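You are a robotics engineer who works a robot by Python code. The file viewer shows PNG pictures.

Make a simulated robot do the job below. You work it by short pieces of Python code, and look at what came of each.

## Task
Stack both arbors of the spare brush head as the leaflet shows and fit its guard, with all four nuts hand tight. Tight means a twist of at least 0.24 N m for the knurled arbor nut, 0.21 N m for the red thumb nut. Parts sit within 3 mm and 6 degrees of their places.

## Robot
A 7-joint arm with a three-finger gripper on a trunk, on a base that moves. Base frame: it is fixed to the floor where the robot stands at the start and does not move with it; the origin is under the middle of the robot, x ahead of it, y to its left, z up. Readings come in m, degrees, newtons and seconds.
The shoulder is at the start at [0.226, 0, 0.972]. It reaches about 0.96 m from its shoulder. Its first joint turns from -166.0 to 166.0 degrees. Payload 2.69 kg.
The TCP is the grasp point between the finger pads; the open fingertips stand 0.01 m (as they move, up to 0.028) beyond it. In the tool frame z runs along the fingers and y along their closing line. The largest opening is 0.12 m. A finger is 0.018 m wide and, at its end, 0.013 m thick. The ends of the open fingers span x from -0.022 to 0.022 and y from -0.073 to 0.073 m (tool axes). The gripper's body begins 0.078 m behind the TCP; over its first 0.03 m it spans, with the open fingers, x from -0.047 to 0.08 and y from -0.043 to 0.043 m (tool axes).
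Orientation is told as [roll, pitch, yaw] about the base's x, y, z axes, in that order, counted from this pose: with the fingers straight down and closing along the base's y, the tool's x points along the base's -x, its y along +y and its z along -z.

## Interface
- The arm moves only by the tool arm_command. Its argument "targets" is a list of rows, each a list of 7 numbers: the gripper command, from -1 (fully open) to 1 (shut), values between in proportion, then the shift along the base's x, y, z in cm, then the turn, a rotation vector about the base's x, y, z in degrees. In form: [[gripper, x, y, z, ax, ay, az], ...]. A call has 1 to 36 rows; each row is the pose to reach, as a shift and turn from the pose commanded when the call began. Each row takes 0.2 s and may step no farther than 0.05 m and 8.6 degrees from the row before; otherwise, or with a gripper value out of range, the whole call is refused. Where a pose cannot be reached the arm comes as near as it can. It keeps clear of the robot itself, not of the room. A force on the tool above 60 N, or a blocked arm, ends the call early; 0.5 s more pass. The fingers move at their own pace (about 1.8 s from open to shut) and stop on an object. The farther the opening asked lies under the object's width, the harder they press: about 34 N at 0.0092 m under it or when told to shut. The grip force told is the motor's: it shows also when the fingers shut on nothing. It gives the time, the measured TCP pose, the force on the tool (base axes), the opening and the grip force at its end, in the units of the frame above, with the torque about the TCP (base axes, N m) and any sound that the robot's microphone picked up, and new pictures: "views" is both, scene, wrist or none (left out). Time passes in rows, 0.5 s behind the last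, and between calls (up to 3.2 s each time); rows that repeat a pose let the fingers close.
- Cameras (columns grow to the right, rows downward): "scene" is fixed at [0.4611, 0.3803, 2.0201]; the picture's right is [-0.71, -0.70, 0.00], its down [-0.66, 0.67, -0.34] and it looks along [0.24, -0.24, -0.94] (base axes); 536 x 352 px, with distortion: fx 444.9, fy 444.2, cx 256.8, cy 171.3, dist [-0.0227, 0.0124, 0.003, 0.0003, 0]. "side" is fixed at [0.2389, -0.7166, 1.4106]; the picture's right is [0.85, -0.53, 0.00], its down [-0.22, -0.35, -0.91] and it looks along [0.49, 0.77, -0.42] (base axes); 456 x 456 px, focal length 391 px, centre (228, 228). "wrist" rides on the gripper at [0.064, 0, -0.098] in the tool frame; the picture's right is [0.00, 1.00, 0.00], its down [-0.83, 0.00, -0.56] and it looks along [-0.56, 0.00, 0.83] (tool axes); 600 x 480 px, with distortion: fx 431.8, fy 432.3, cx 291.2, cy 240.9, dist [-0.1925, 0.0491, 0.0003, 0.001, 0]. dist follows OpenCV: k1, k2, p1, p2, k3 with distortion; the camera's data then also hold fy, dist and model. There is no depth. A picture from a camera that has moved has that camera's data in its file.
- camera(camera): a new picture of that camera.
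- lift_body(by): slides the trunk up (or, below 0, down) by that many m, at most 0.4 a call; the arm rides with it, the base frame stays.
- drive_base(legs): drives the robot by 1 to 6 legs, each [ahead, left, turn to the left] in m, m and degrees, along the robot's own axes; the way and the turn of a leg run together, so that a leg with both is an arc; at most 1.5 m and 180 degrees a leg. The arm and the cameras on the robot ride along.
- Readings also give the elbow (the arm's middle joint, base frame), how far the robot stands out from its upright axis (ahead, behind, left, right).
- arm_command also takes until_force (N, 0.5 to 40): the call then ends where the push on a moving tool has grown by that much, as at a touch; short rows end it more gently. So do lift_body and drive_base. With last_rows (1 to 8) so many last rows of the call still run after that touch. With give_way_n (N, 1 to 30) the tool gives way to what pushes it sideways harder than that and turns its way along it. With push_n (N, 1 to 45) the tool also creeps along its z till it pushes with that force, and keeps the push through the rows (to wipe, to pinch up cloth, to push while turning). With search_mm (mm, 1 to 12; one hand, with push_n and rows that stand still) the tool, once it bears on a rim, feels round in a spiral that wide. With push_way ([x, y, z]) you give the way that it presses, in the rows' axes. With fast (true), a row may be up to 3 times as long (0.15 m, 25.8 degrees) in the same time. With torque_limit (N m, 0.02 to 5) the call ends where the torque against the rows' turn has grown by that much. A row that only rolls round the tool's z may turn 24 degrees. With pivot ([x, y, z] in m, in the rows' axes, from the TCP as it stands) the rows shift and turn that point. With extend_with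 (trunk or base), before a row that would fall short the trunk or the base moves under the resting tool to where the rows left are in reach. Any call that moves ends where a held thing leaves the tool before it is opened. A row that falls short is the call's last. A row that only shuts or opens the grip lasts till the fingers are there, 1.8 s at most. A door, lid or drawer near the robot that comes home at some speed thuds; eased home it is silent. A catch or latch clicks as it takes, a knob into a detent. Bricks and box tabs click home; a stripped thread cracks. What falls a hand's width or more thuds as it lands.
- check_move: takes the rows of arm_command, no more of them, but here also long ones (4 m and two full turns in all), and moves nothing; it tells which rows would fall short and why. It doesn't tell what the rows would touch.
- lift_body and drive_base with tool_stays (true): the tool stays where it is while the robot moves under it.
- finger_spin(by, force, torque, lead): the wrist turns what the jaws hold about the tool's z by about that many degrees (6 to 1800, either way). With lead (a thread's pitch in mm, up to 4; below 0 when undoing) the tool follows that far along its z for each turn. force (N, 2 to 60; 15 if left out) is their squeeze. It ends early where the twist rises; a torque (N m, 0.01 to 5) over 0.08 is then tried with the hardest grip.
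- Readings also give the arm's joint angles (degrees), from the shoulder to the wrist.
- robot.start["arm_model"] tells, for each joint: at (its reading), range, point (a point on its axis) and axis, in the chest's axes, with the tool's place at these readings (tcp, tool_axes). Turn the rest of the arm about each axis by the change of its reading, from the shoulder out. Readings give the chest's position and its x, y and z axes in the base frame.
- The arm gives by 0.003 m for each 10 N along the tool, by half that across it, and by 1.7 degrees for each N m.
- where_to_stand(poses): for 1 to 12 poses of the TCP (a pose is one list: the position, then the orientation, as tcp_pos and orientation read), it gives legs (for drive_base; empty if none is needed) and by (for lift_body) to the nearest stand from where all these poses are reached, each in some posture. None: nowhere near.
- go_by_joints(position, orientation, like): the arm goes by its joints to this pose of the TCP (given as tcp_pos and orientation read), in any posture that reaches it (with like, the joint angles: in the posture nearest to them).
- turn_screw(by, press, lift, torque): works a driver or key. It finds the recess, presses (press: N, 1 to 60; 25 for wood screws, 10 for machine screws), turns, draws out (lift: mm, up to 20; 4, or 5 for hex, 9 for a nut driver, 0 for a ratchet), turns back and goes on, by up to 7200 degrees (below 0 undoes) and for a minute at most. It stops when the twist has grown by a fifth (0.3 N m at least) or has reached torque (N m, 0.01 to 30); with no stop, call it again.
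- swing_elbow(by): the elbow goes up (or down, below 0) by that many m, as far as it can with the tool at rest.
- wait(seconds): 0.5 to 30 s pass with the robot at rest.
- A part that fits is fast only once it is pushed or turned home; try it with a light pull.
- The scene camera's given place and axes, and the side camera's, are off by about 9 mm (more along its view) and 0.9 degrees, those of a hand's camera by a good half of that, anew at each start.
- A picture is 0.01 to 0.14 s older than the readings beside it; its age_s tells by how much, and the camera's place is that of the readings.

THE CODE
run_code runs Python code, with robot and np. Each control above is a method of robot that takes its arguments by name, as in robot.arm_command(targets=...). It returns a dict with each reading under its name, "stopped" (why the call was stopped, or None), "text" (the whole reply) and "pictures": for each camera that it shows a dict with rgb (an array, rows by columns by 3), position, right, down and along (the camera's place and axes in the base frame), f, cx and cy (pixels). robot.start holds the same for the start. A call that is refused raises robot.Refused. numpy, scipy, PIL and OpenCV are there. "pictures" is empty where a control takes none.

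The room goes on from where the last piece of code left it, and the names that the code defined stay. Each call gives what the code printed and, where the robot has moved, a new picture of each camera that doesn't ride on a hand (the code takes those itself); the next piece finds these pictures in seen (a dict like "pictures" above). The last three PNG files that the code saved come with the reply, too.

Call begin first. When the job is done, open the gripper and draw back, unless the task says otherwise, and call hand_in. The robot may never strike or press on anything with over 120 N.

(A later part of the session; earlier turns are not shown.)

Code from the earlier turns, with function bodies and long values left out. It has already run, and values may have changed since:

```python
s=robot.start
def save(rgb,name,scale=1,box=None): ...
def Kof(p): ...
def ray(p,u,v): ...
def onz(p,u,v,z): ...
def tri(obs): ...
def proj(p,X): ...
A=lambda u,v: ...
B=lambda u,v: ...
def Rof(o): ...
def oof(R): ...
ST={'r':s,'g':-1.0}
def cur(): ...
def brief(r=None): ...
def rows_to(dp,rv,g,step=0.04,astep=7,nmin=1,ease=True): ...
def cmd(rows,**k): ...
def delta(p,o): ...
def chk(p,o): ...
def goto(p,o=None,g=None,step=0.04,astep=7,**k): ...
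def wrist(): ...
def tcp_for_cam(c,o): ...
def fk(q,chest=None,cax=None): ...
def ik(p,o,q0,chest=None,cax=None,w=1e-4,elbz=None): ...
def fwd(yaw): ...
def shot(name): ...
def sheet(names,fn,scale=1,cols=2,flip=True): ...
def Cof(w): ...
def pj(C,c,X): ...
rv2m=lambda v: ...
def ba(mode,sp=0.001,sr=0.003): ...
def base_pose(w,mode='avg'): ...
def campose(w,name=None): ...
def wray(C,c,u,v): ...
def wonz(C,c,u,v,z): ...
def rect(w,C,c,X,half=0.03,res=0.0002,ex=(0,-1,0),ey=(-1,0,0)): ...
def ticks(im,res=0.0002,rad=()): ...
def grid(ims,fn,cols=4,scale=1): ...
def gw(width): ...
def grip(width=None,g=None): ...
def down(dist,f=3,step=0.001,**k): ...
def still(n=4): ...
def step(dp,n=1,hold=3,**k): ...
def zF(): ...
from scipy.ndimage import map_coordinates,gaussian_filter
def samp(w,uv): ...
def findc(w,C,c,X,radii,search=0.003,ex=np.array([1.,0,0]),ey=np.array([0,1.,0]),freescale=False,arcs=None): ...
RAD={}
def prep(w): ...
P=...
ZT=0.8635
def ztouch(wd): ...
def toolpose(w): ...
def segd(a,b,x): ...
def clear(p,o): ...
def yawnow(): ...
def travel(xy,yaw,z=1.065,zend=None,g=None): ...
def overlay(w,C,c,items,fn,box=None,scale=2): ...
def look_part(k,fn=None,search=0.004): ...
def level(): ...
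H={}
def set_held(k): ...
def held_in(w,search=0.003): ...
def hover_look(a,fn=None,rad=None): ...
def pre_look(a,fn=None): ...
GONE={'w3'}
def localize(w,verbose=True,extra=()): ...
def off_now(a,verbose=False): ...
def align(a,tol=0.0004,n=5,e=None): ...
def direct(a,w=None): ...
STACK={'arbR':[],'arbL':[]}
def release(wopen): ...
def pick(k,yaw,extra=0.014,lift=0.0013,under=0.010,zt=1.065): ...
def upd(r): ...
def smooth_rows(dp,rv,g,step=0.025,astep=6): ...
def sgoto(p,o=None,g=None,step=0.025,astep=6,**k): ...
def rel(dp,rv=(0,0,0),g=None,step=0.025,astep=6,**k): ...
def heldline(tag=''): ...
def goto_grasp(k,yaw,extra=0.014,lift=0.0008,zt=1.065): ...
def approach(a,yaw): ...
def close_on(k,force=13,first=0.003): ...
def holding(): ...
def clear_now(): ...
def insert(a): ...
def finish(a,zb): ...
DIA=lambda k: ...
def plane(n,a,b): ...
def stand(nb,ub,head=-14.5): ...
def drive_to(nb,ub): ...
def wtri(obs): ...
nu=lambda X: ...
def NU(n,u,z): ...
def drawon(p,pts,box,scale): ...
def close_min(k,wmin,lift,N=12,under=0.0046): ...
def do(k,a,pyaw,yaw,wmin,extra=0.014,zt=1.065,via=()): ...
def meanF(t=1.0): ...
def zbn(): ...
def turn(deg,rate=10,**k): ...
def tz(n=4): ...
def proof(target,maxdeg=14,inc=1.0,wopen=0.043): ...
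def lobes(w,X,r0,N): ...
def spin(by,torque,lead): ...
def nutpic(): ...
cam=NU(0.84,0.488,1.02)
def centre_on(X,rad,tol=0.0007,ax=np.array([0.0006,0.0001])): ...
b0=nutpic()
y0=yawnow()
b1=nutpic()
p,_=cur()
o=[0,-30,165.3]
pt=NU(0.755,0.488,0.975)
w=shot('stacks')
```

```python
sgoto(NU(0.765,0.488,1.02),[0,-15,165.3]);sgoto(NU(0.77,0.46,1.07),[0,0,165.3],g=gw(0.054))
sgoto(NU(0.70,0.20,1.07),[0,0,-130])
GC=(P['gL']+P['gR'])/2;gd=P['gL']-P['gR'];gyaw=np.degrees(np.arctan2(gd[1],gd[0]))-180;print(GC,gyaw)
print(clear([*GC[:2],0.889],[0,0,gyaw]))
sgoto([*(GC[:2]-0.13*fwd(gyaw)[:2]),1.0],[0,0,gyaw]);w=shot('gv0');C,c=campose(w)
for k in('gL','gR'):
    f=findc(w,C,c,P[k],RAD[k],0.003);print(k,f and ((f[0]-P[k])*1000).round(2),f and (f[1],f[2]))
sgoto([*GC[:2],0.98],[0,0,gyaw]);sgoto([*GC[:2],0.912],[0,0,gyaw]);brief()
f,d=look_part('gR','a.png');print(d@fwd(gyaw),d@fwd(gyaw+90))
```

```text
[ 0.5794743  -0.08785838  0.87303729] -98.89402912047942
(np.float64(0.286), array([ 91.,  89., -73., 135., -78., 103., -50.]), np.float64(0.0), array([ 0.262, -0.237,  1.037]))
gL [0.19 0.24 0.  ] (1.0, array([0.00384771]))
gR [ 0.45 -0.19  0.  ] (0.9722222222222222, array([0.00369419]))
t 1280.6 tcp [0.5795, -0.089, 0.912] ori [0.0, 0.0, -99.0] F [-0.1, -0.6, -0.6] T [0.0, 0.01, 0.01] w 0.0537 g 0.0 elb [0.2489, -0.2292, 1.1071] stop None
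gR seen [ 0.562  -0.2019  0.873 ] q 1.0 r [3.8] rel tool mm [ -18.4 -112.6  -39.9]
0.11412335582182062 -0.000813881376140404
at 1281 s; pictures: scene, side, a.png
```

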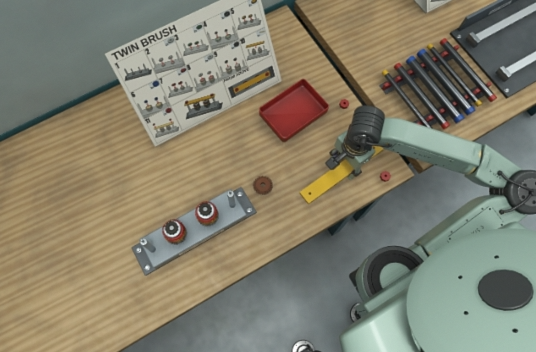

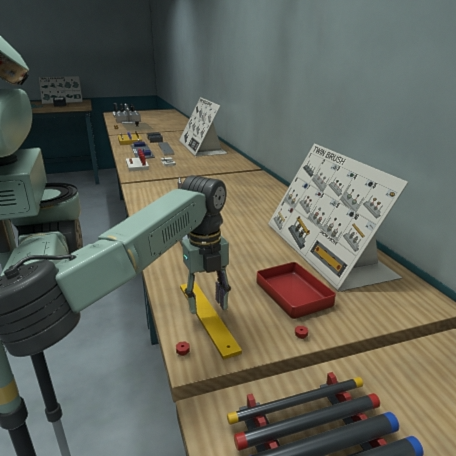

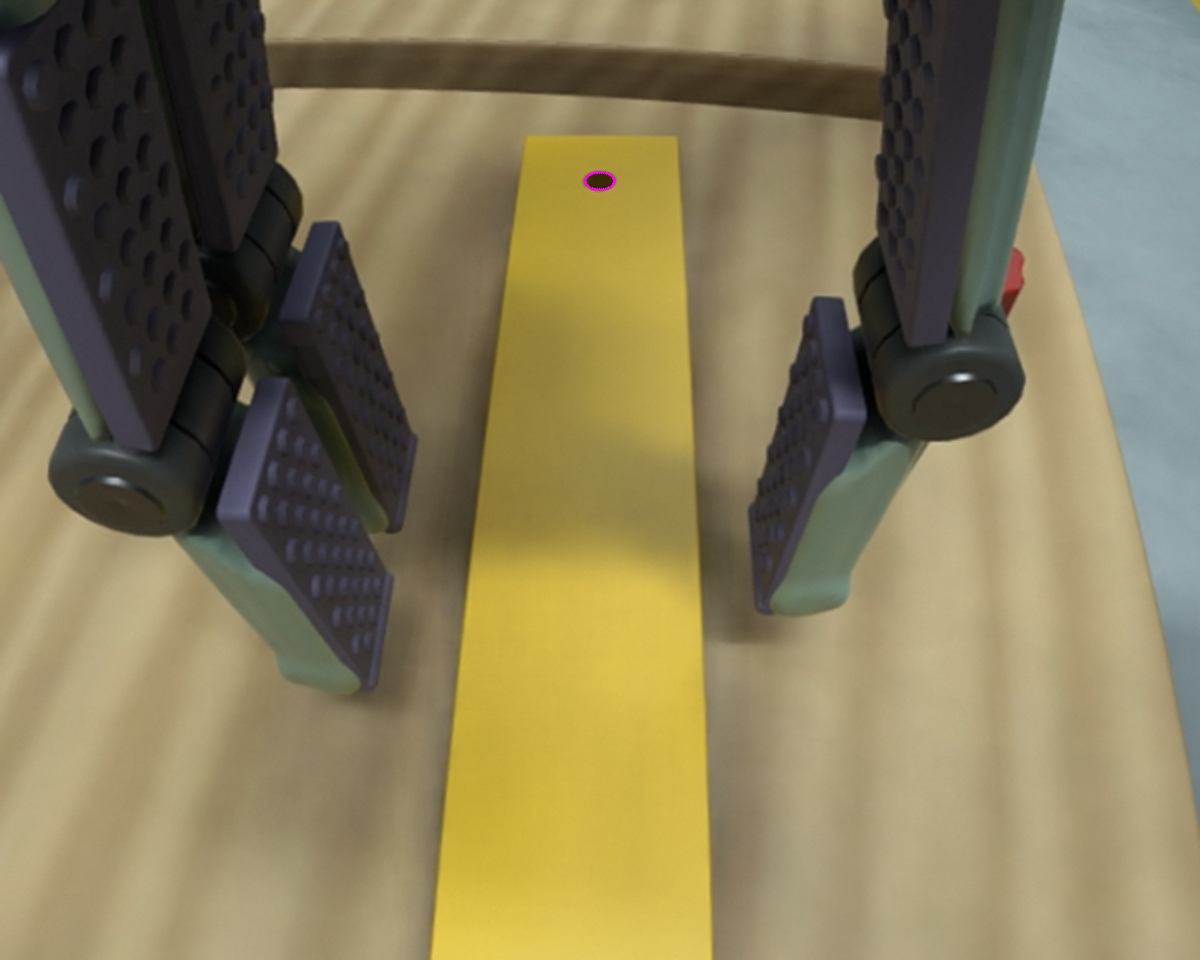

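```python
DIA0=DIA
rel(-0.0009*fwd(gyaw)-0.0008*fwd(gyaw+90)+np.array([0,0,-0.010]),level())
r=down(0.020,3,0.001);print(r['stopped'],zF());assert r['stopped'] and abs(r['tcp_pos'][2]-0.888)<0.003
step([0,0,0.001],hold=1);brief()
grip(0.0315);still(1);brief()
def guard_in(w,z0=None,slope=0.0):
    """guard's centre line and front hole in the tool frame"""
    C,c=campose(w);R,t=toolpose(w)
    xs=np.r_[np.linspace(-0.125,-0.04,18),np.linspace(0.03,0.048,5)];ys=np.arange(-0.003,0.003,0.0001);out=[]
    for x in xs:
        e=[]
        for sg in(1,-1):
            Q=t+np.stack([x+0*ys,sg*0.02+ys,z0+slope*x+0*ys],1)@R.T
            v=samp(w,pj(C,c,Q)[None])[0];v=gaussian_filter(v[:,0]+v[:,1]-2*v[:,2],1.5);g_=np.abs(np.gradient(v))**2
            e.append(sg*0.02+(g_*ys).sum()/g_.sum())
        out.append((x,(e[0]+e[1])/2,e[0]-e[1]))
    out=np.array(out);a=np.polyfit(out[:,0],out[:,1],1);wd=np.polyfit(out[:,0],out[:,2],1)
    f=findc(w,C,c,t+R@np.array([-0.115,0,z0-0.115*slope]),[0.0037],0.004,ex=R[:,0],ey=R[:,1]);loc=R.T@(f[0]-t)
    print('line y0 %.2f mm, angle %.2f deg; width %.2f at 0, %.2f at front; hole'%(a[1]*1e3,np.degrees(a[0]),wd[1]*1e3,np.polyval(wd,-0.115)*1e3),(loc*1000).round(2),round(f[1],2))
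    return a,loc
w=shot('gheld');R,t=toolpose(w);Rg=R.copy()
G=dict(z0=t[2]-0.873,slope=-R[2,0]/R[2,2],bx=float((R.T@(GC-t))[0]))
print(G,'hole by map',(R.T@(P['gR']-t)*1000).round(2))
a0,loc0=guard_in(w,G['z0'],G['slope'])
H.clear();H.update(k='guard',w=ST['r']['width'],zbot=t[2]-ZT)
rel([0,0,0.008]);print(meanF(),ST['r']['wrist_torque']);w=shot('last');a1,loc1=guard_in(w,G['z0'],G['slope']);holding()
save(w['rgb'][::-1,::-1],'a.png',1.5)
```

```text
stopped in row 17: the force on the tool changed by as much as was asked; the commanded pose now lies on the row's line, as far along as the tool got (0.8882, np.float64(0.8875), [0.2, 0.8, -0.1])
t 1286.4 tcp [0.581, -0.0874, 0.8882] ori [0.1, 0.0, -99.0] F [-1.0, -1.1, 0.1] T [0.0, 0.02, 0.0] w 0.0537 g 0.1 elb [0.2459, -0.2321, 1.093] stop None
t 1287.9 tcp [0.5805, -0.0887, 0.8879] ori [0.0, 0.0, -99.0] F [0.3, -0.4, 0.6] T [-0.05, 0.0, 0.03] w 0.0401 g 29.9 elb [0.2511, -0.23, 1.0945] stop None
{'z0': np.float64(0.015462348471937504), 'slope': np.float64(0.0005851751912689888), 'bx': 0.0005457571946582762} hole by map [-114.52   -1.19   15.42]
line y0 -0.08 mm, angle 0.00 deg; width 39.79 at 0, 39.82 at front; hole [-1.1465e+02 -6.0000e-02  1.5400e+01] 1.0
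[ 0.04  0.25 -1.38] [-0.02, 0.02, -0.01]
line y0 -0.08 mm, angle 0.01 deg; width 39.80 at 0, 39.79 at front; hole [-1.1464e+02 -6.0000e-02  1.5400e+01] 1.0
at 1291 s; pictures: scene, side, a.png
```

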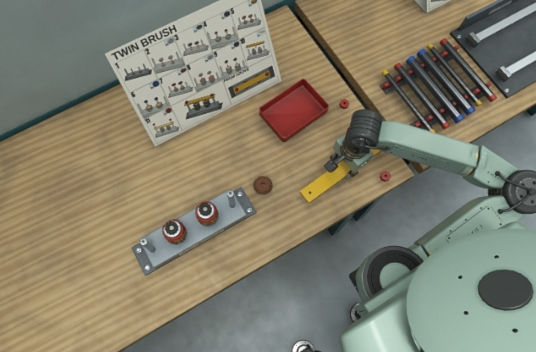

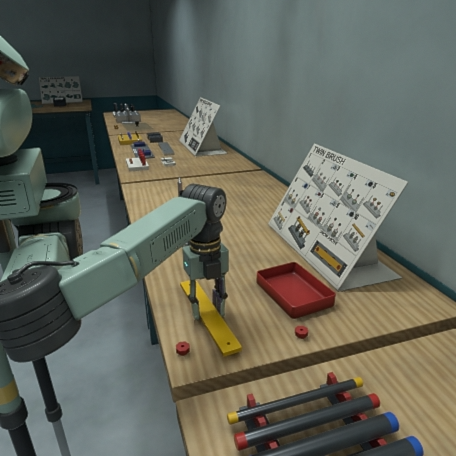

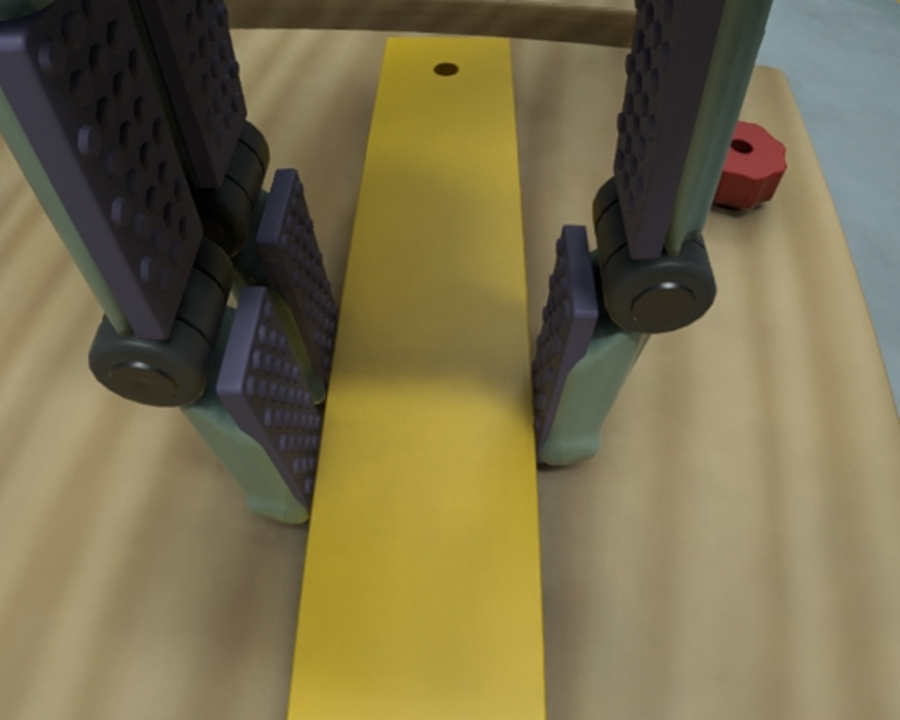

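```python
PC=(P['postL']+P['postR'])/2;hd=P['postR']-P['postL'];hyaw=np.degrees(np.arctan2(hd[1],hd[0]));print(PC,hyaw)
p,_=cur();sgoto([p[0],p[1],0.93],step=0.015);holding()
sgoto(NU(0.64,0.12,1.0),[0,0,hyaw],step=0.018);holding()
sgoto(NU(0.643,0.14,1.065),[0,0,hyaw],step=0.018);holding()
w=shot('last');guard_in(w,G['z0'],G['slope'])
sgoto([*PC[:2],1.065],[0,0,hyaw],step=0.018);holding()
HF=np.array([-0.11465,-0.00006,H['zbot']]);HR=HF+np.array([0.23,0,0])
def gstate(verbose=True):
    w=shot('last');R,t=toolpose(w)
    p2,R2,_=fk(ST['r']['joint angles'])
    ef=P['postR']-(t+R@HF);er=P['postL']-(t+R@HR);f_,l_=fwd(hyaw),fwd(hyaw+90)
    if verbose: print('front: along %.2f side %.2f up %.2f | rear: along %.2f side %.2f up %.2f'%tuple(1e3*np.array([ef@f_,ef@l_,ef[2],er@f_,er@l_,er[2]])),ST['r']['orientation'],'fk-t',((p2-t)*1e3).round(1))
    return w,R,t,ef,er
w,R,t,ef,er=gstate();guard_in(w,G['z0'],G['slope']);save(w['rgb'][::-1,::-1],'a.png',2)
```

```text
[0.74468031 0.31226532 1.02042549] -104.66624751265842
!! stopped in row 5: the held thing left the tool; the commanded pose is now the measured one
time_s: 1293.3
tcp_pos: [0.6031, -0.072, 0.9555]
orientation: [0.0, 0.0, -100.8]
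force: [0.4, 0.3, -0.2]
wrist_torque: [-0.01, 0.0, 0.0]
width: 0.0308
grip_force: 0.0
joint angles: [88.3, 103.9, -69.1, 129.5, -65.9, 96.6, -48.6]
elbow: [0.2816, -0.2261, 1.1344]
joints allow a turn about the tool's z of: [50.0, -130.0]
trunk travel left (down, up): [-0.612, 0.001]
robot x, y, heading: [0.1046, 0.1765, -14.3]
stands out: [0.594, 0.306, 0.306, 0.42]
chest position: [0.2271, 0.1432, 1.035]
chest axes: [[0.9682, -0.2503, 0.0001], [0.2503, 0.9682, 0.0001], [-0.0002, -0.0001, 1.0]]
stopped in row 5: the held thing left the tool; the commanded pose is now the measured one
Traceback (most recent call last):
  File "code76", line 4, in <module>
    sgoto(NU(0.64,0.12,1.0),[0,0,hyaw],step=0.018);holding()
    ~~~~~^^^^^^^^^^^^^^^^^^^^^^^^^^^^^^^^^^^^^^^^^
  File "code33", line 19, in sgoto
    if r['stopped'] and 'until_force' not in k: print(r['text']);raise RuntimeError('stopped')
                                                                 ^^^^^^^^^^^^^^^^^^^^^^^^^^^^^
RuntimeError: stopped
at 1293 s; pictures: scene, side
```

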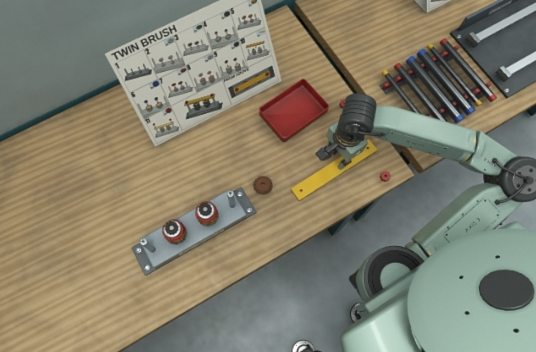

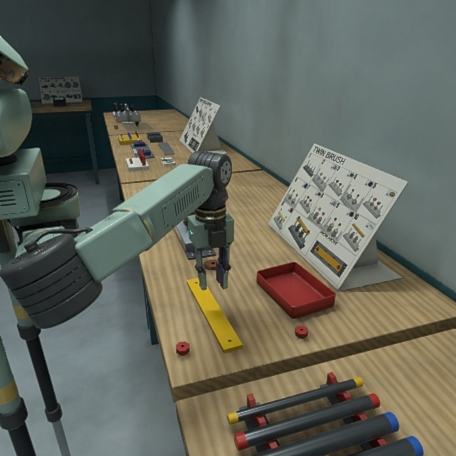

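```python
sc0=s['pictures']['scene']
def scene_shift(old,new,X): return X+(onz(sc0,*new,X[2])-onz(sc0,*old,X[2]))
gl=scene_shift((310,193),(301,190),P['gL']);gr=scene_shift((374,148),(367,146),P['gR']);print(gl,gr)
grip(0.054);gc=(gl+gr)/2
sgoto([*(gc[:2]-0.13*fwd(-99)[:2]),1.0],[0,0,-99]);w=shot('gv1');C,c=campose(w);its=[]
for k,X in(('gL',gl),('gR',gr)):
    f=findc(w,C,c,X,RAD[k],0.008);print(k,f[0].round(4),f[1],f[2]);P[k]=f[0];its.append((f[0],f[2],(255,0,255)))
print(np.linalg.norm(P['gL']-P['gR']))
overlay(w,C,c,its,'a.png')
```

```text
[0.62032318 0.03653336 0.87309958] [ 0.57959709 -0.19248379  0.87297499]
gL [0.6202 0.0376 0.8731] 1.0 [0.00382779]
gR [ 0.5732 -0.1882  0.873 ] 0.9027777777777778 [0.00361378]
0.2306705645390448
at 1297 s; pictures: scene, side, a.png
```

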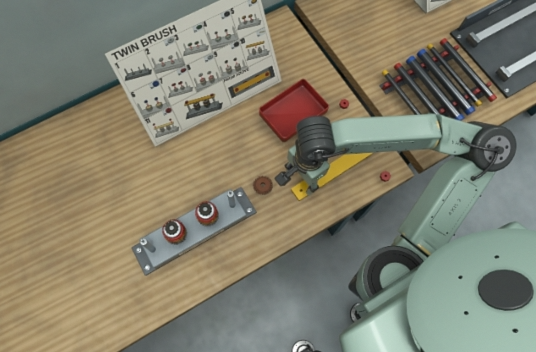

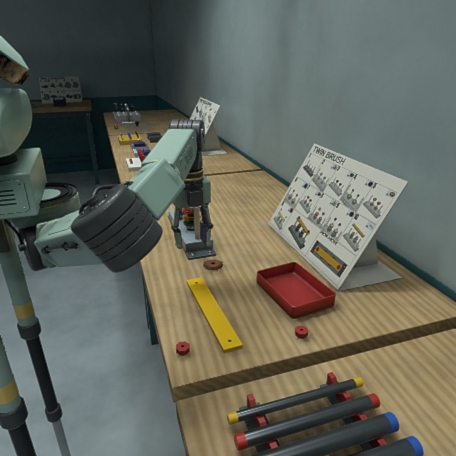

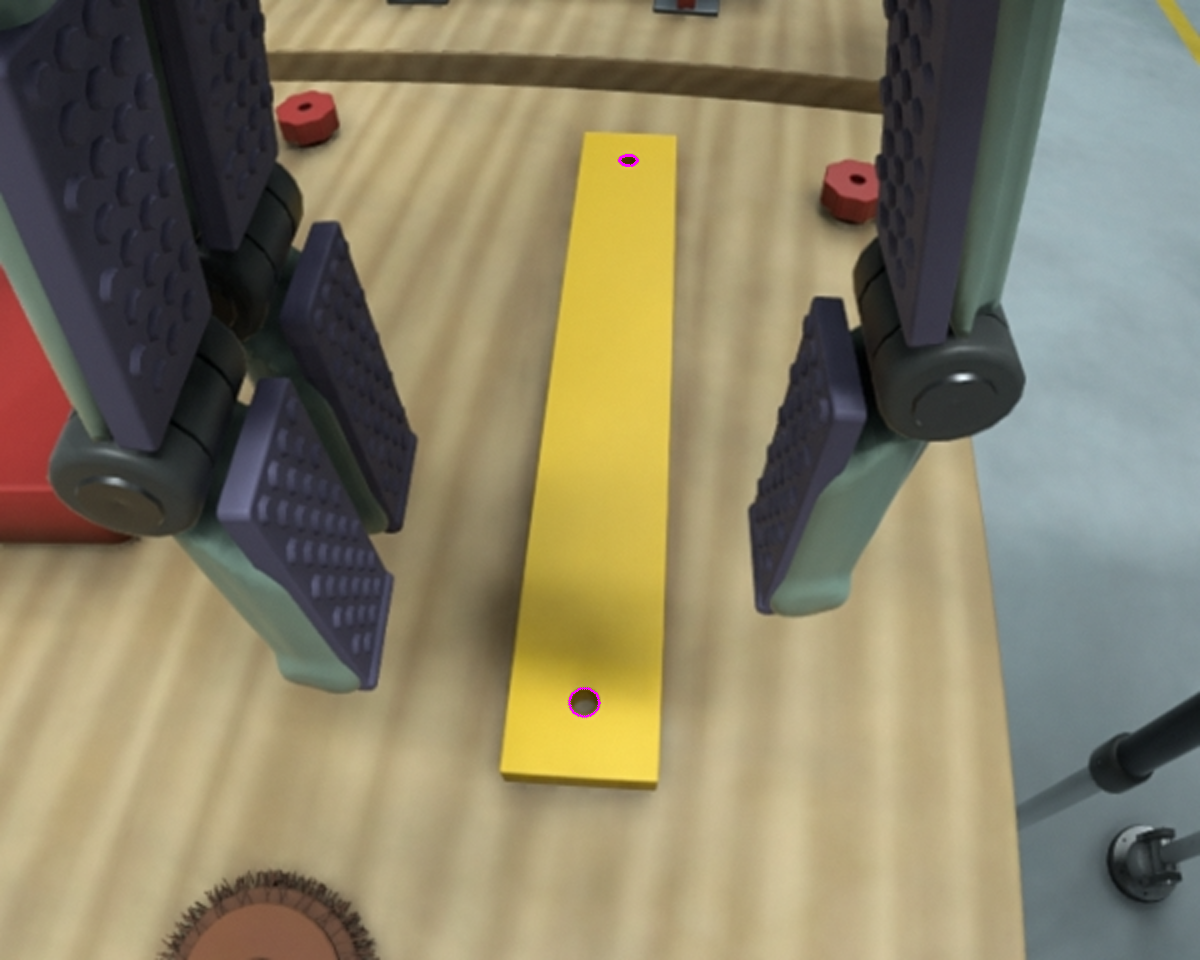

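```python
gd=P['gL']-P['gR'];gd/=np.linalg.norm(gd);GC=P['gL']-0.115*gd;gyaw=np.degrees(np.arctan2(gd[1],gd[0]))-180;print(GC,gyaw)
sgoto([*GC[:2],0.97],[0,0,gyaw]);sgoto([*GC[:2],0.912],[0,0,gyaw])
f,d=look_part('gR');e=d-0.115*fwd(gyaw);print(e)
rel([e[0],e[1],-0.010],level()+np.array([0,0,gyaw-yawnow()]))
r=down(0.020,3,0.001);print(r['stopped'],zF());assert r['stopped'] and abs(r['tcp_pos'][2]-0.888)<0.003
step([0,0,0.0008],hold=1)
grip(0.0358);still(1);brief()
w=shot('gheld');R,t=toolpose(w)
G=dict(z0=t[2]-0.873,slope=-R[2,0]/R[2,2]);print(G,'centre by map',(R.T@(GC-t)*1000).round(2))
a0,loc0=guard_in(w,G['z0'],G['slope'])
H.clear();H.update(k='guard',w=ST['r']['width'],zbot=t[2]-ZT)
rel([0,0,0.008],step=0.003);print(meanF(),ST['r']['wrist_torque']);w=shot('last');a1,loc1=guard_in(w,G['z0'],G['slope']);holding()
def slow(p,o,check=None,seg=0.12,v=0.005):
    p0,R_=cur();o0=np.array(ST['r']['orientation']);do_=(np.array(o)-o0+180)%360-180
    n=max(1,int(np.ceil(np.linalg.norm(p-p0)/seg)),int(np.ceil(np.abs(do_).max()/60)))
    for i in range(n):
        sgoto(p0+(p-p0)*(i+1)/n,list(o0+do_*(i+1)/n),step=v,astep=2.5);holding()
        if check: check()
gchk=lambda:guard_in(shot('last'),G['z0'],G['slope'])
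p,_=cur();slow(np.array([p[0],p[1],0.935]),[0,0,gyaw],gchk)
slow(NU(0.76,0.12,0.935),[0,0,hyaw],gchk)
slow(NU(0.76,0.488,0.935),[0,0,hyaw],gchk);brief();print(clear_now())
```

```text
[ 0.59681536 -0.07499993  0.87303747] -101.75753778159789
gR seen [ 0.5731 -0.1886  0.873 ] q 1.0 r [3.8] rel tool mm [ -23.8 -115.2  -38.4]
[-0.00038836 -0.00257583 -0.03844885]
stopped in row 16: the force on the tool changed by as much as was asked; the commanded pose now lies on the row's line, as far along as the tool got (0.8873, np.float64(0.8877), [0.1, 0.4, -0.2])
t 1306.3 tcp [0.597, -0.0754, 0.8886] ori [-0.3, -0.1, -102.1] F [0.3, -0.6, -0.6] T [0.02, 0.01, -0.01] w 0.0397 g 13.7 elb [0.2756, -0.2343, 1.0975] stop None
{'z0': np.float64(0.01563502446454157), 'slope': np.float64(-0.001426726638704894)} centre by map [ 1.1   0.22 15.59]
line y0 -0.09 mm, angle -0.17 deg; width 39.71 at 0, 39.77 at front; hole [-113.6     0.24   15.8 ] 1.0
[ 0.17 -0.16 -1.32] [-0.02, 0.0, -0.04]
line y0 -0.09 mm, angle -0.16 deg; width 39.72 at 0, 39.78 at front; hole [-113.72    0.21   15.8 ] 1.0
line y0 -0.11 mm, angle -0.15 deg; width 39.65 at 0, 39.75 at front; hole [-113.72    0.21   15.8 ] 1.0
line y0 -0.10 mm, angle -0.13 deg; width 39.66 at 0, 39.74 at front; hole [-113.74    0.18   15.8 ] 1.0
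line y0 -0.08 mm, angle -0.14 deg; width 39.76 at 0, 39.74 at front; hole [-113.74    0.17   15.8 ] 1.0
line y0 -0.10 mm, angle -0.14 deg; width 39.72 at 0, 39.84 at front; hole [-113.72    0.14   15.8 ] 1.0
line y0 -0.10 mm, angle -0.14 deg; width 39.69 at 0, 39.80 at front; hole [-113.71    0.14   15.8 ] 1.0
line y0 -0.11 mm, angle -0.12 deg; width 39.65 at 0, 39.65 at front; hole [-113.7     0.13   15.8 ] 1.0
line y0 -0.11 mm, angle -0.11 deg; width 39.67 at 0, 39.65 at front; hole [-1.1371e+02  1.1000e-01  1.5800e+01] 1.0
t 1349.8 tcp [0.8579, 0.2828, 0.9345] ori [-0.1, 0.2, -104.5] F [-0.1, -0.7, -2.3] T [-0.03, -0.02, 0.03] w 0.0397 g 13.9 elb [0.6454, -0.0089, 1.1486] stop None
0.105
at 1350 s; pictures: scene, side
```

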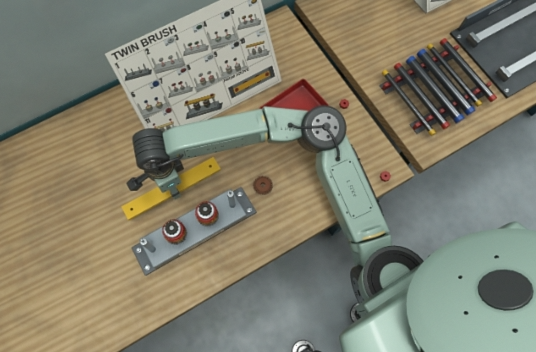

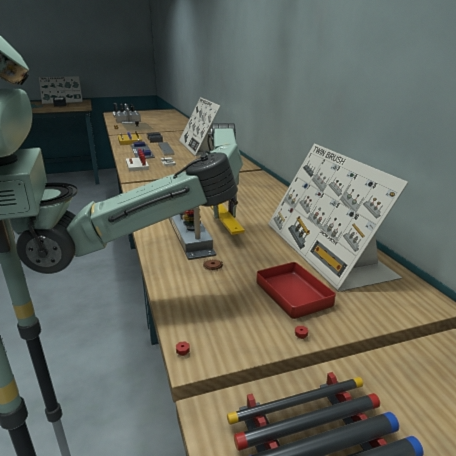

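```python
slow(NU(0.75,0.488,1.054),[0,0,hyaw],gchk,seg=0.13)
slow(NU(0.69,0.488,1.054),[0,0,hyaw],gchk)
HF=np.array([-0.11371,0.0001,H['zbot']-0.1137*G['slope']]);HR=np.array([0.11629,-0.00033,H['zbot']+0.1163*G['slope']])
def gstate(verbose=True):
    w=shot('last');R,t=toolpose(w)
    ef=P['postR']-(t+R@HF);er=P['postL']-(t+R@HR);f_,l_=fwd(hyaw),fwd(hyaw+90)
    if verbose: print('front: along %.2f side %.2f up %.2f | rear: along %.2f side %.2f up %.2f'%tuple(1e3*np.array([ef@f_,ef@l_,ef[2],er@f_,er@l_,er[2]])),ST['r']['orientation'])
    return w,R,t,ef,er
w,R,t,ef,er=gstate();C,c=campose(w);its=[]
for k,X,rad in[('arbL',P['arbL'],[0.005]),('arbR',P['arbR'],[0.005]),('postR',P['postR'],[0.0023]),('shR',P['postR']-[0,0,0.017],[0.0085])]:
    f=findc(w,C,c,X,rad,0.002)
    if f: print(k,((f[0]-X)*1000).round(2),round(f[1],2),f[2]);its.append((f[0],f[2],(255,0,255)))
overlay(w,C,c,its,'a.png')
```

```text
line y0 -0.11 mm, angle -0.11 deg; width 39.70 at 0, 39.73 at front; hole [-1.1369e+02  9.0000e-02  1.5800e+01] 1.0
line y0 -0.14 mm, angle -0.13 deg; width 39.71 at 0, 39.70 at front; hole [-1.1368e+02  7.0000e-02  1.5800e+01] 1.0
front: along 1.04 side -46.24 up -8.38 | rear: along 1.09 side -46.31 up -7.42 [0.1, -0.3, -104.8]
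arbL [-0.15  0.21  0.  ] 1.0 [0.00506825]
arbR [-1.71  0.42  0.  ] 0.26 [0.00495114]
postR [-0.85 -0.81  0.  ] 0.47 [0.00261749]
shR [-0.42 -0.06  0.  ] 0.71 [0.00811492]
at 1363 s; pictures: scene, side, a.png
```

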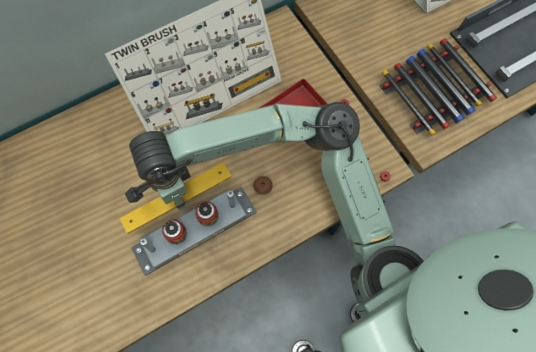

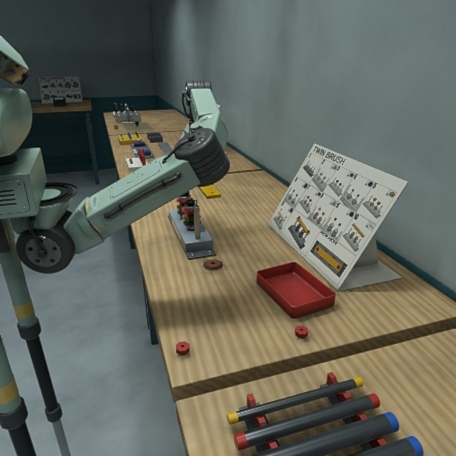

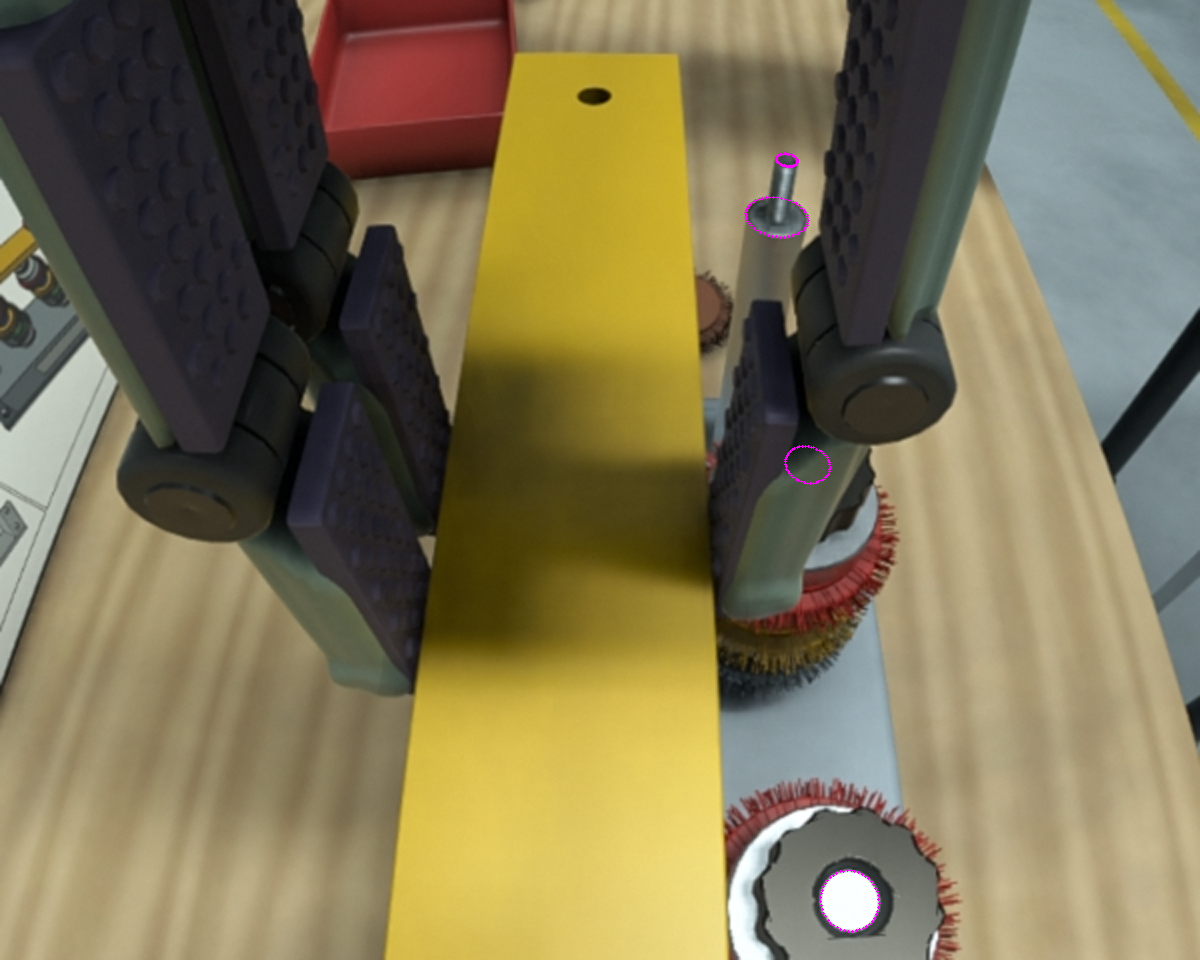

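```python
def gcorr(ef,er,up=None):
    f_,l_=fwd(hyaw),fwd(hyaw+90);m=(ef+er)/2
    dyaw=np.degrees((ef@l_-er@l_)/0.23);dp=np.degrees((ef[2]-er[2])/0.23)
    roll=level()@f_
    rv=np.array([0,0,dyaw])-dp*l_+roll*f_
    return np.array([m[0],m[1],0 if up is None else m[2]+up]),rv
dp,rv=gcorr(ef,er);rel(dp,rv,step=0.004);holding()
for i in range(7):
    w,R,t,ef,er=gstate()
    if i>0 and max(np.hypot(*ef[:2]),np.hypot(*er[:2]))<0.0007 and abs(ef[2]-er[2])<0.0015: break
    dp,rv=gcorr(ef,er,0.003);k_=1 if i==0 else 0.7
    cmd([[ST['g'],*(dp*100*k_*x),*(rv*k_*x)] for x in(0.3,0.7,1,1)]);holding()
def FT(n=3):
    F=[];T=[]
    for i in range(n):
        r=upd(robot.wait(seconds=0.5));F.append(r['mean force']);T.append(r['wrist_torque'])
    B=np.stack([fwd(hyaw),fwd(hyaw+90),[0,0,1]]);return B@np.mean(F,0),B@np.mean(T,0)
F0,T0=FT();print(F0.round(2),T0.round(3))
```

```text
front: along -0.57 side 0.65 up -8.53 | rear: along -0.53 side 0.43 up -7.44 [0.1, -0.3, -104.8]
front: along 0.98 side 0.55 up -2.34 | rear: along 1.02 side 0.48 up -4.46 [0.0, 0.4, -104.8]
front: along 0.48 side -0.98 up -2.16 | rear: along 0.53 side -1.22 up -2.21 [-0.2, -0.1, -104.9]
front: along 0.03 side 0.17 up -3.49 | rear: along 0.08 side -0.29 up -3.70 [-0.2, -0.1, -104.9]
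[-0.04  0.15 -1.29] [ 0.002  0.007 -0.01 ]
at 1373 s; pictures: scene, side
```

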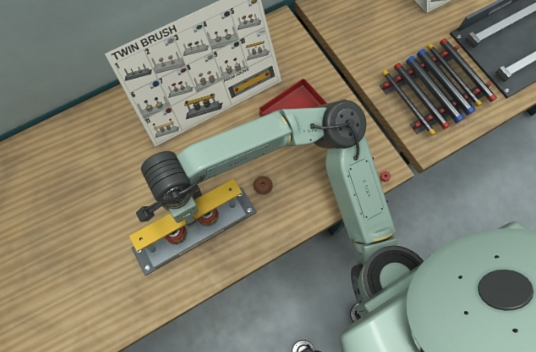

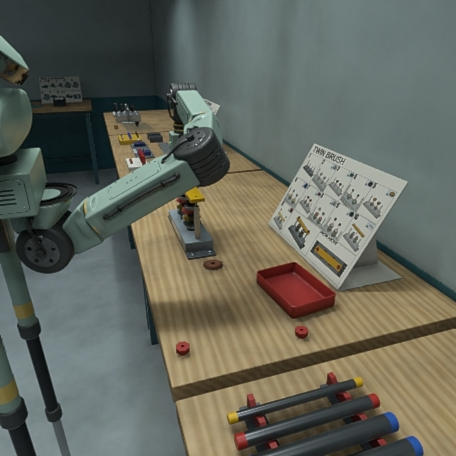

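```python
r=down(0.008,2.5,0.0005);print(r['stopped']);F,T_=FT();print((F-F0).round(2),(T_-T0).round(3))
w,R,t,ef,er=gstate();guard_in(w,G['z0'],G['slope']);save(w['rgb'][::-1,::-1][10:130,220:380],'a.png',5)
```

```text
None
[ 0.04 -0.14 -0.27] [ 0.019 -0.019  0.017]
front: along 0.99 side 0.26 up 5.34 | rear: along 1.04 side -0.00 up 5.29 [-0.2, -0.1, -104.9]
line y0 -0.18 mm, angle -0.12 deg; width 39.78 at 0, 39.59 at front; hole [-1.1364e+02  4.0000e-02  1.5800e+01] 1.0
at 1378 s; pictures: scene, side, a.png
```

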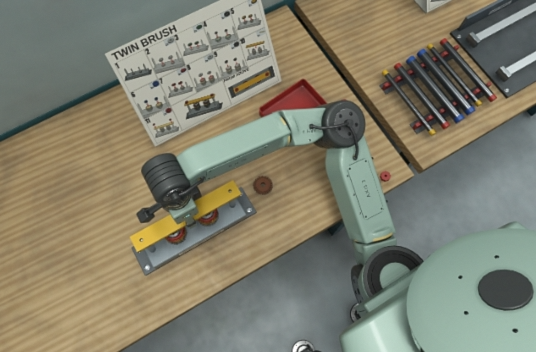

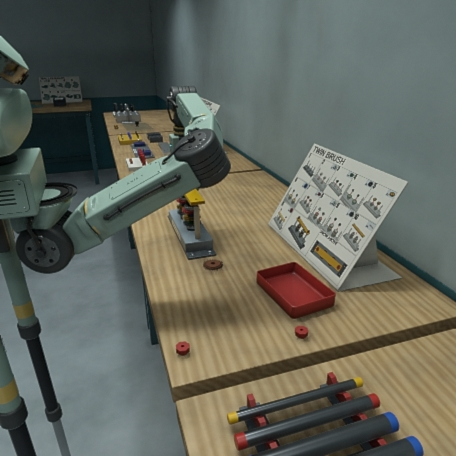

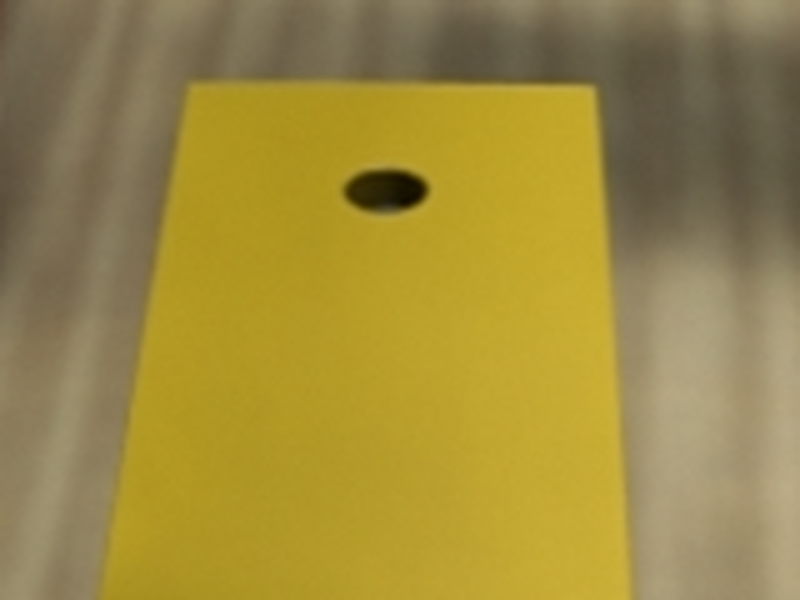

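```python
r=down(0.015,3,0.0006);print(r['stopped']);F,T_=FT();print((F-F0).round(2),(T_-T0).round(3))
w,R,t,ef,er=gstate();guard_in(w,G['z0'],G['slope']);save(w['rgb'][::-1,::-1][10:130,220:380],'a.png',5)
```

```text
stopped in row 23: the force on the tool changed by as much as was asked; the commanded pose now lies on the row's line, as far along as the tool got
[ 0.15 -0.25  1.31] [-0.023  0.073  0.013]
front: along 0.79 side -0.10 up 15.22 | rear: along 0.84 side -0.02 up 15.19 [0.3, -0.1, -104.8]
line y0 -0.12 mm, angle -0.07 deg; width 39.66 at 0, 39.56 at front; hole [-1.135e+02 -1.100e-01  1.580e+01] 0.72
at 1386 s; pictures: scene, side, a.png
```

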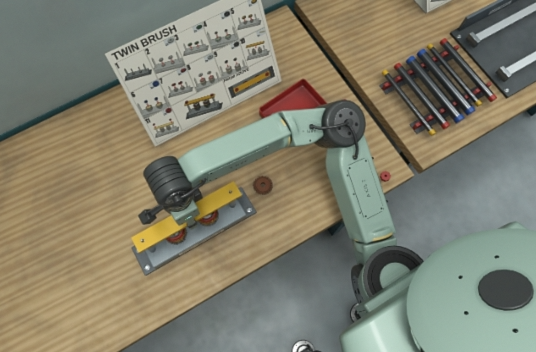

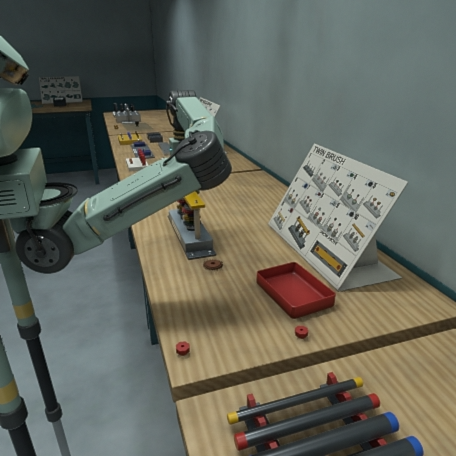

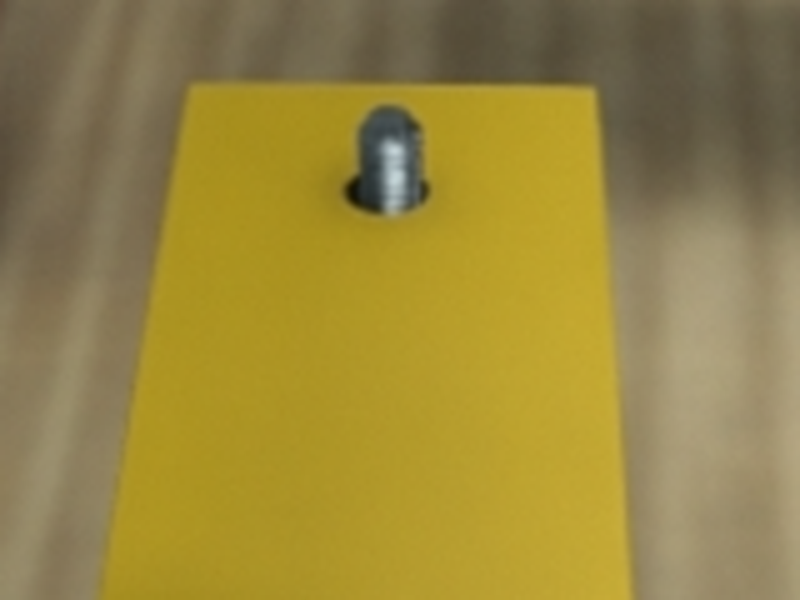

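```python
grip(0.052);p,_=cur();sgoto([p[0],p[1],1.075]);GONE|={'gL','gR'}
ims=[];SO={'postL':[],'postR':[]}
for k,yaws in(('postL',(-104,-14,-194+20)),('postR',(-174,-104,-14))):
    for yw in (yaws if k=='postR' else (-14,-104,-174)):
        sgoto([*(P[k][:2]-0.005*fwd(yw)[:2]),1.06],[0,0,yw]);w=shot(f'{k}{yw}');C,c=campose(w)
        f=findc(w,C,c,P[k],[0.0023],0.002);print(k,yw,((f[0]-P[k])*1000).round(2),round(f[1],2),f[2]);SO[k].append((C,c,f[0],f[1]))
        ims.append(overlay(w,C,c,[(f[0],f[2],(255,0,255))],None,box=(230,220,350,340),scale=4))
grid(ims,'a.png',3)
for k in SO:
    A=np.zeros((3,3));b=np.zeros(3)
    for C,c,X,q in SO[k]:
        d=(X-c)/np.linalg.norm(X-c);M=np.eye(3)-np.outer(d,d);A+=M;b+=M@c
    print(k,np.linalg.solve(A,b).round(4),P[k].round(4))
```

```text
postL -14 [ 1.7  -0.46  0.  ] 0.88 [0.00206751]
postL -104 [-0.08  0.07  0.  ] 0.89 [0.00197351]
postL -174 [-0.03  0.14  0.  ] 1.0 [0.00198993]
postR -174 [-1.27 -0.38  0.  ] 1.0 [0.00198369]
postR -104 [ 0.09 -1.02  0.  ] 0.81 [0.00204704]
postR -14 [0.96 0.15 0.  ] 1.0 [0.00204512]
postL [0.7743 0.4237 1.0216] [0.7738 0.4235 1.0204]
postR [0.7156 0.2011 1.0226] [0.7156 0.201  1.0205]
at 1416 s; pictures: scene, side, a.png
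```

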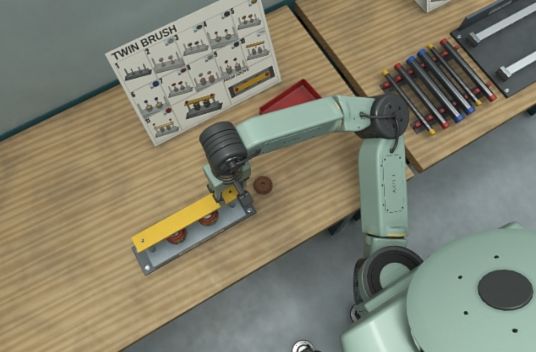

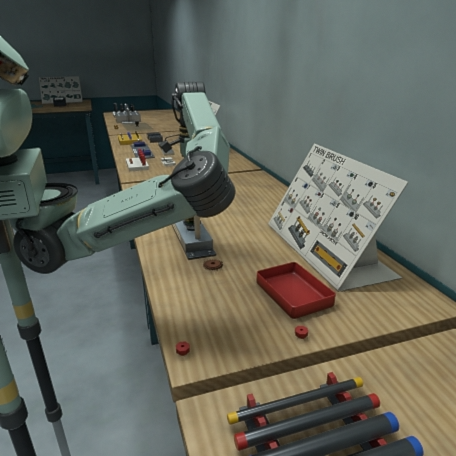

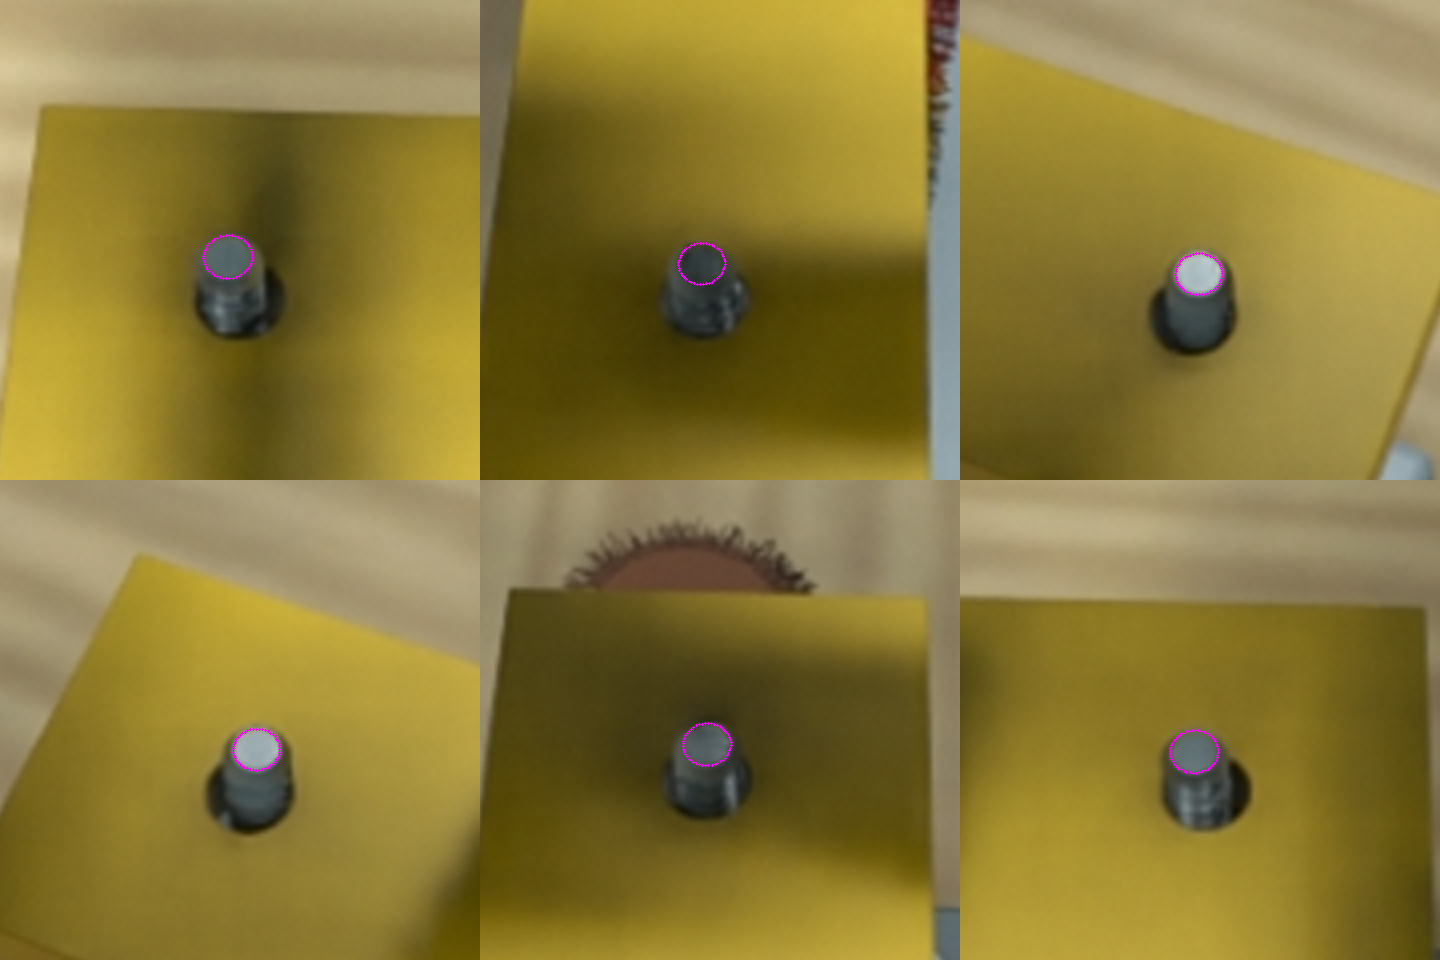

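```python
P['postL']=np.array([0.7740,0.4236,1.0222]);P['postR']=np.array([0.7156,0.2010,1.0222]);RAD['postL']=RAD['postR']=[0.002];GONE|={'postL','postR'}
P['tn1'][2]=P['tn2'][2]=0.8793
sgoto([*P['postR'][:2],1.075],[0,0,-40],g=gw(0.041))
sgoto([*P['tn1'][:2],1.03],[0,0,-104]);sgoto([*P['tn1'][:2],0.918],[0,0,-104]);brief()
def nutlook(k):
    w=shot('last');C,c=campose(w);R,t=toolpose(w)
    f=findc(w,C,c,P[k],[0.0031],0.003);print(f)
    im=rect(w,C,c,f[0],0.022,0.00006,ex=-R[:,1],ey=R[:,0]);save(ticks(im,0.00006,[f[2][0],0.0135]),'a.png');save(w['rgb'][::-1,::-1],'b.png',1.5)
    return f
f=nutlook('tn1')
```

```text
t 1425.5 tcp [0.7098, -0.2455, 0.9171] ori [0.1, 0.2, -103.9] F [-0.6, -0.7, 0.6] T [0.03, 0.0, 0.0] w 0.0407 g 0.0 elb [0.3471, -0.2395, 1.1071] stop None
(array([ 0.71143883, -0.24615302,  0.8793    ]), 1.0, array([0.00341922]))
at 1426 s; pictures: scene, side, a.png, b.png
```

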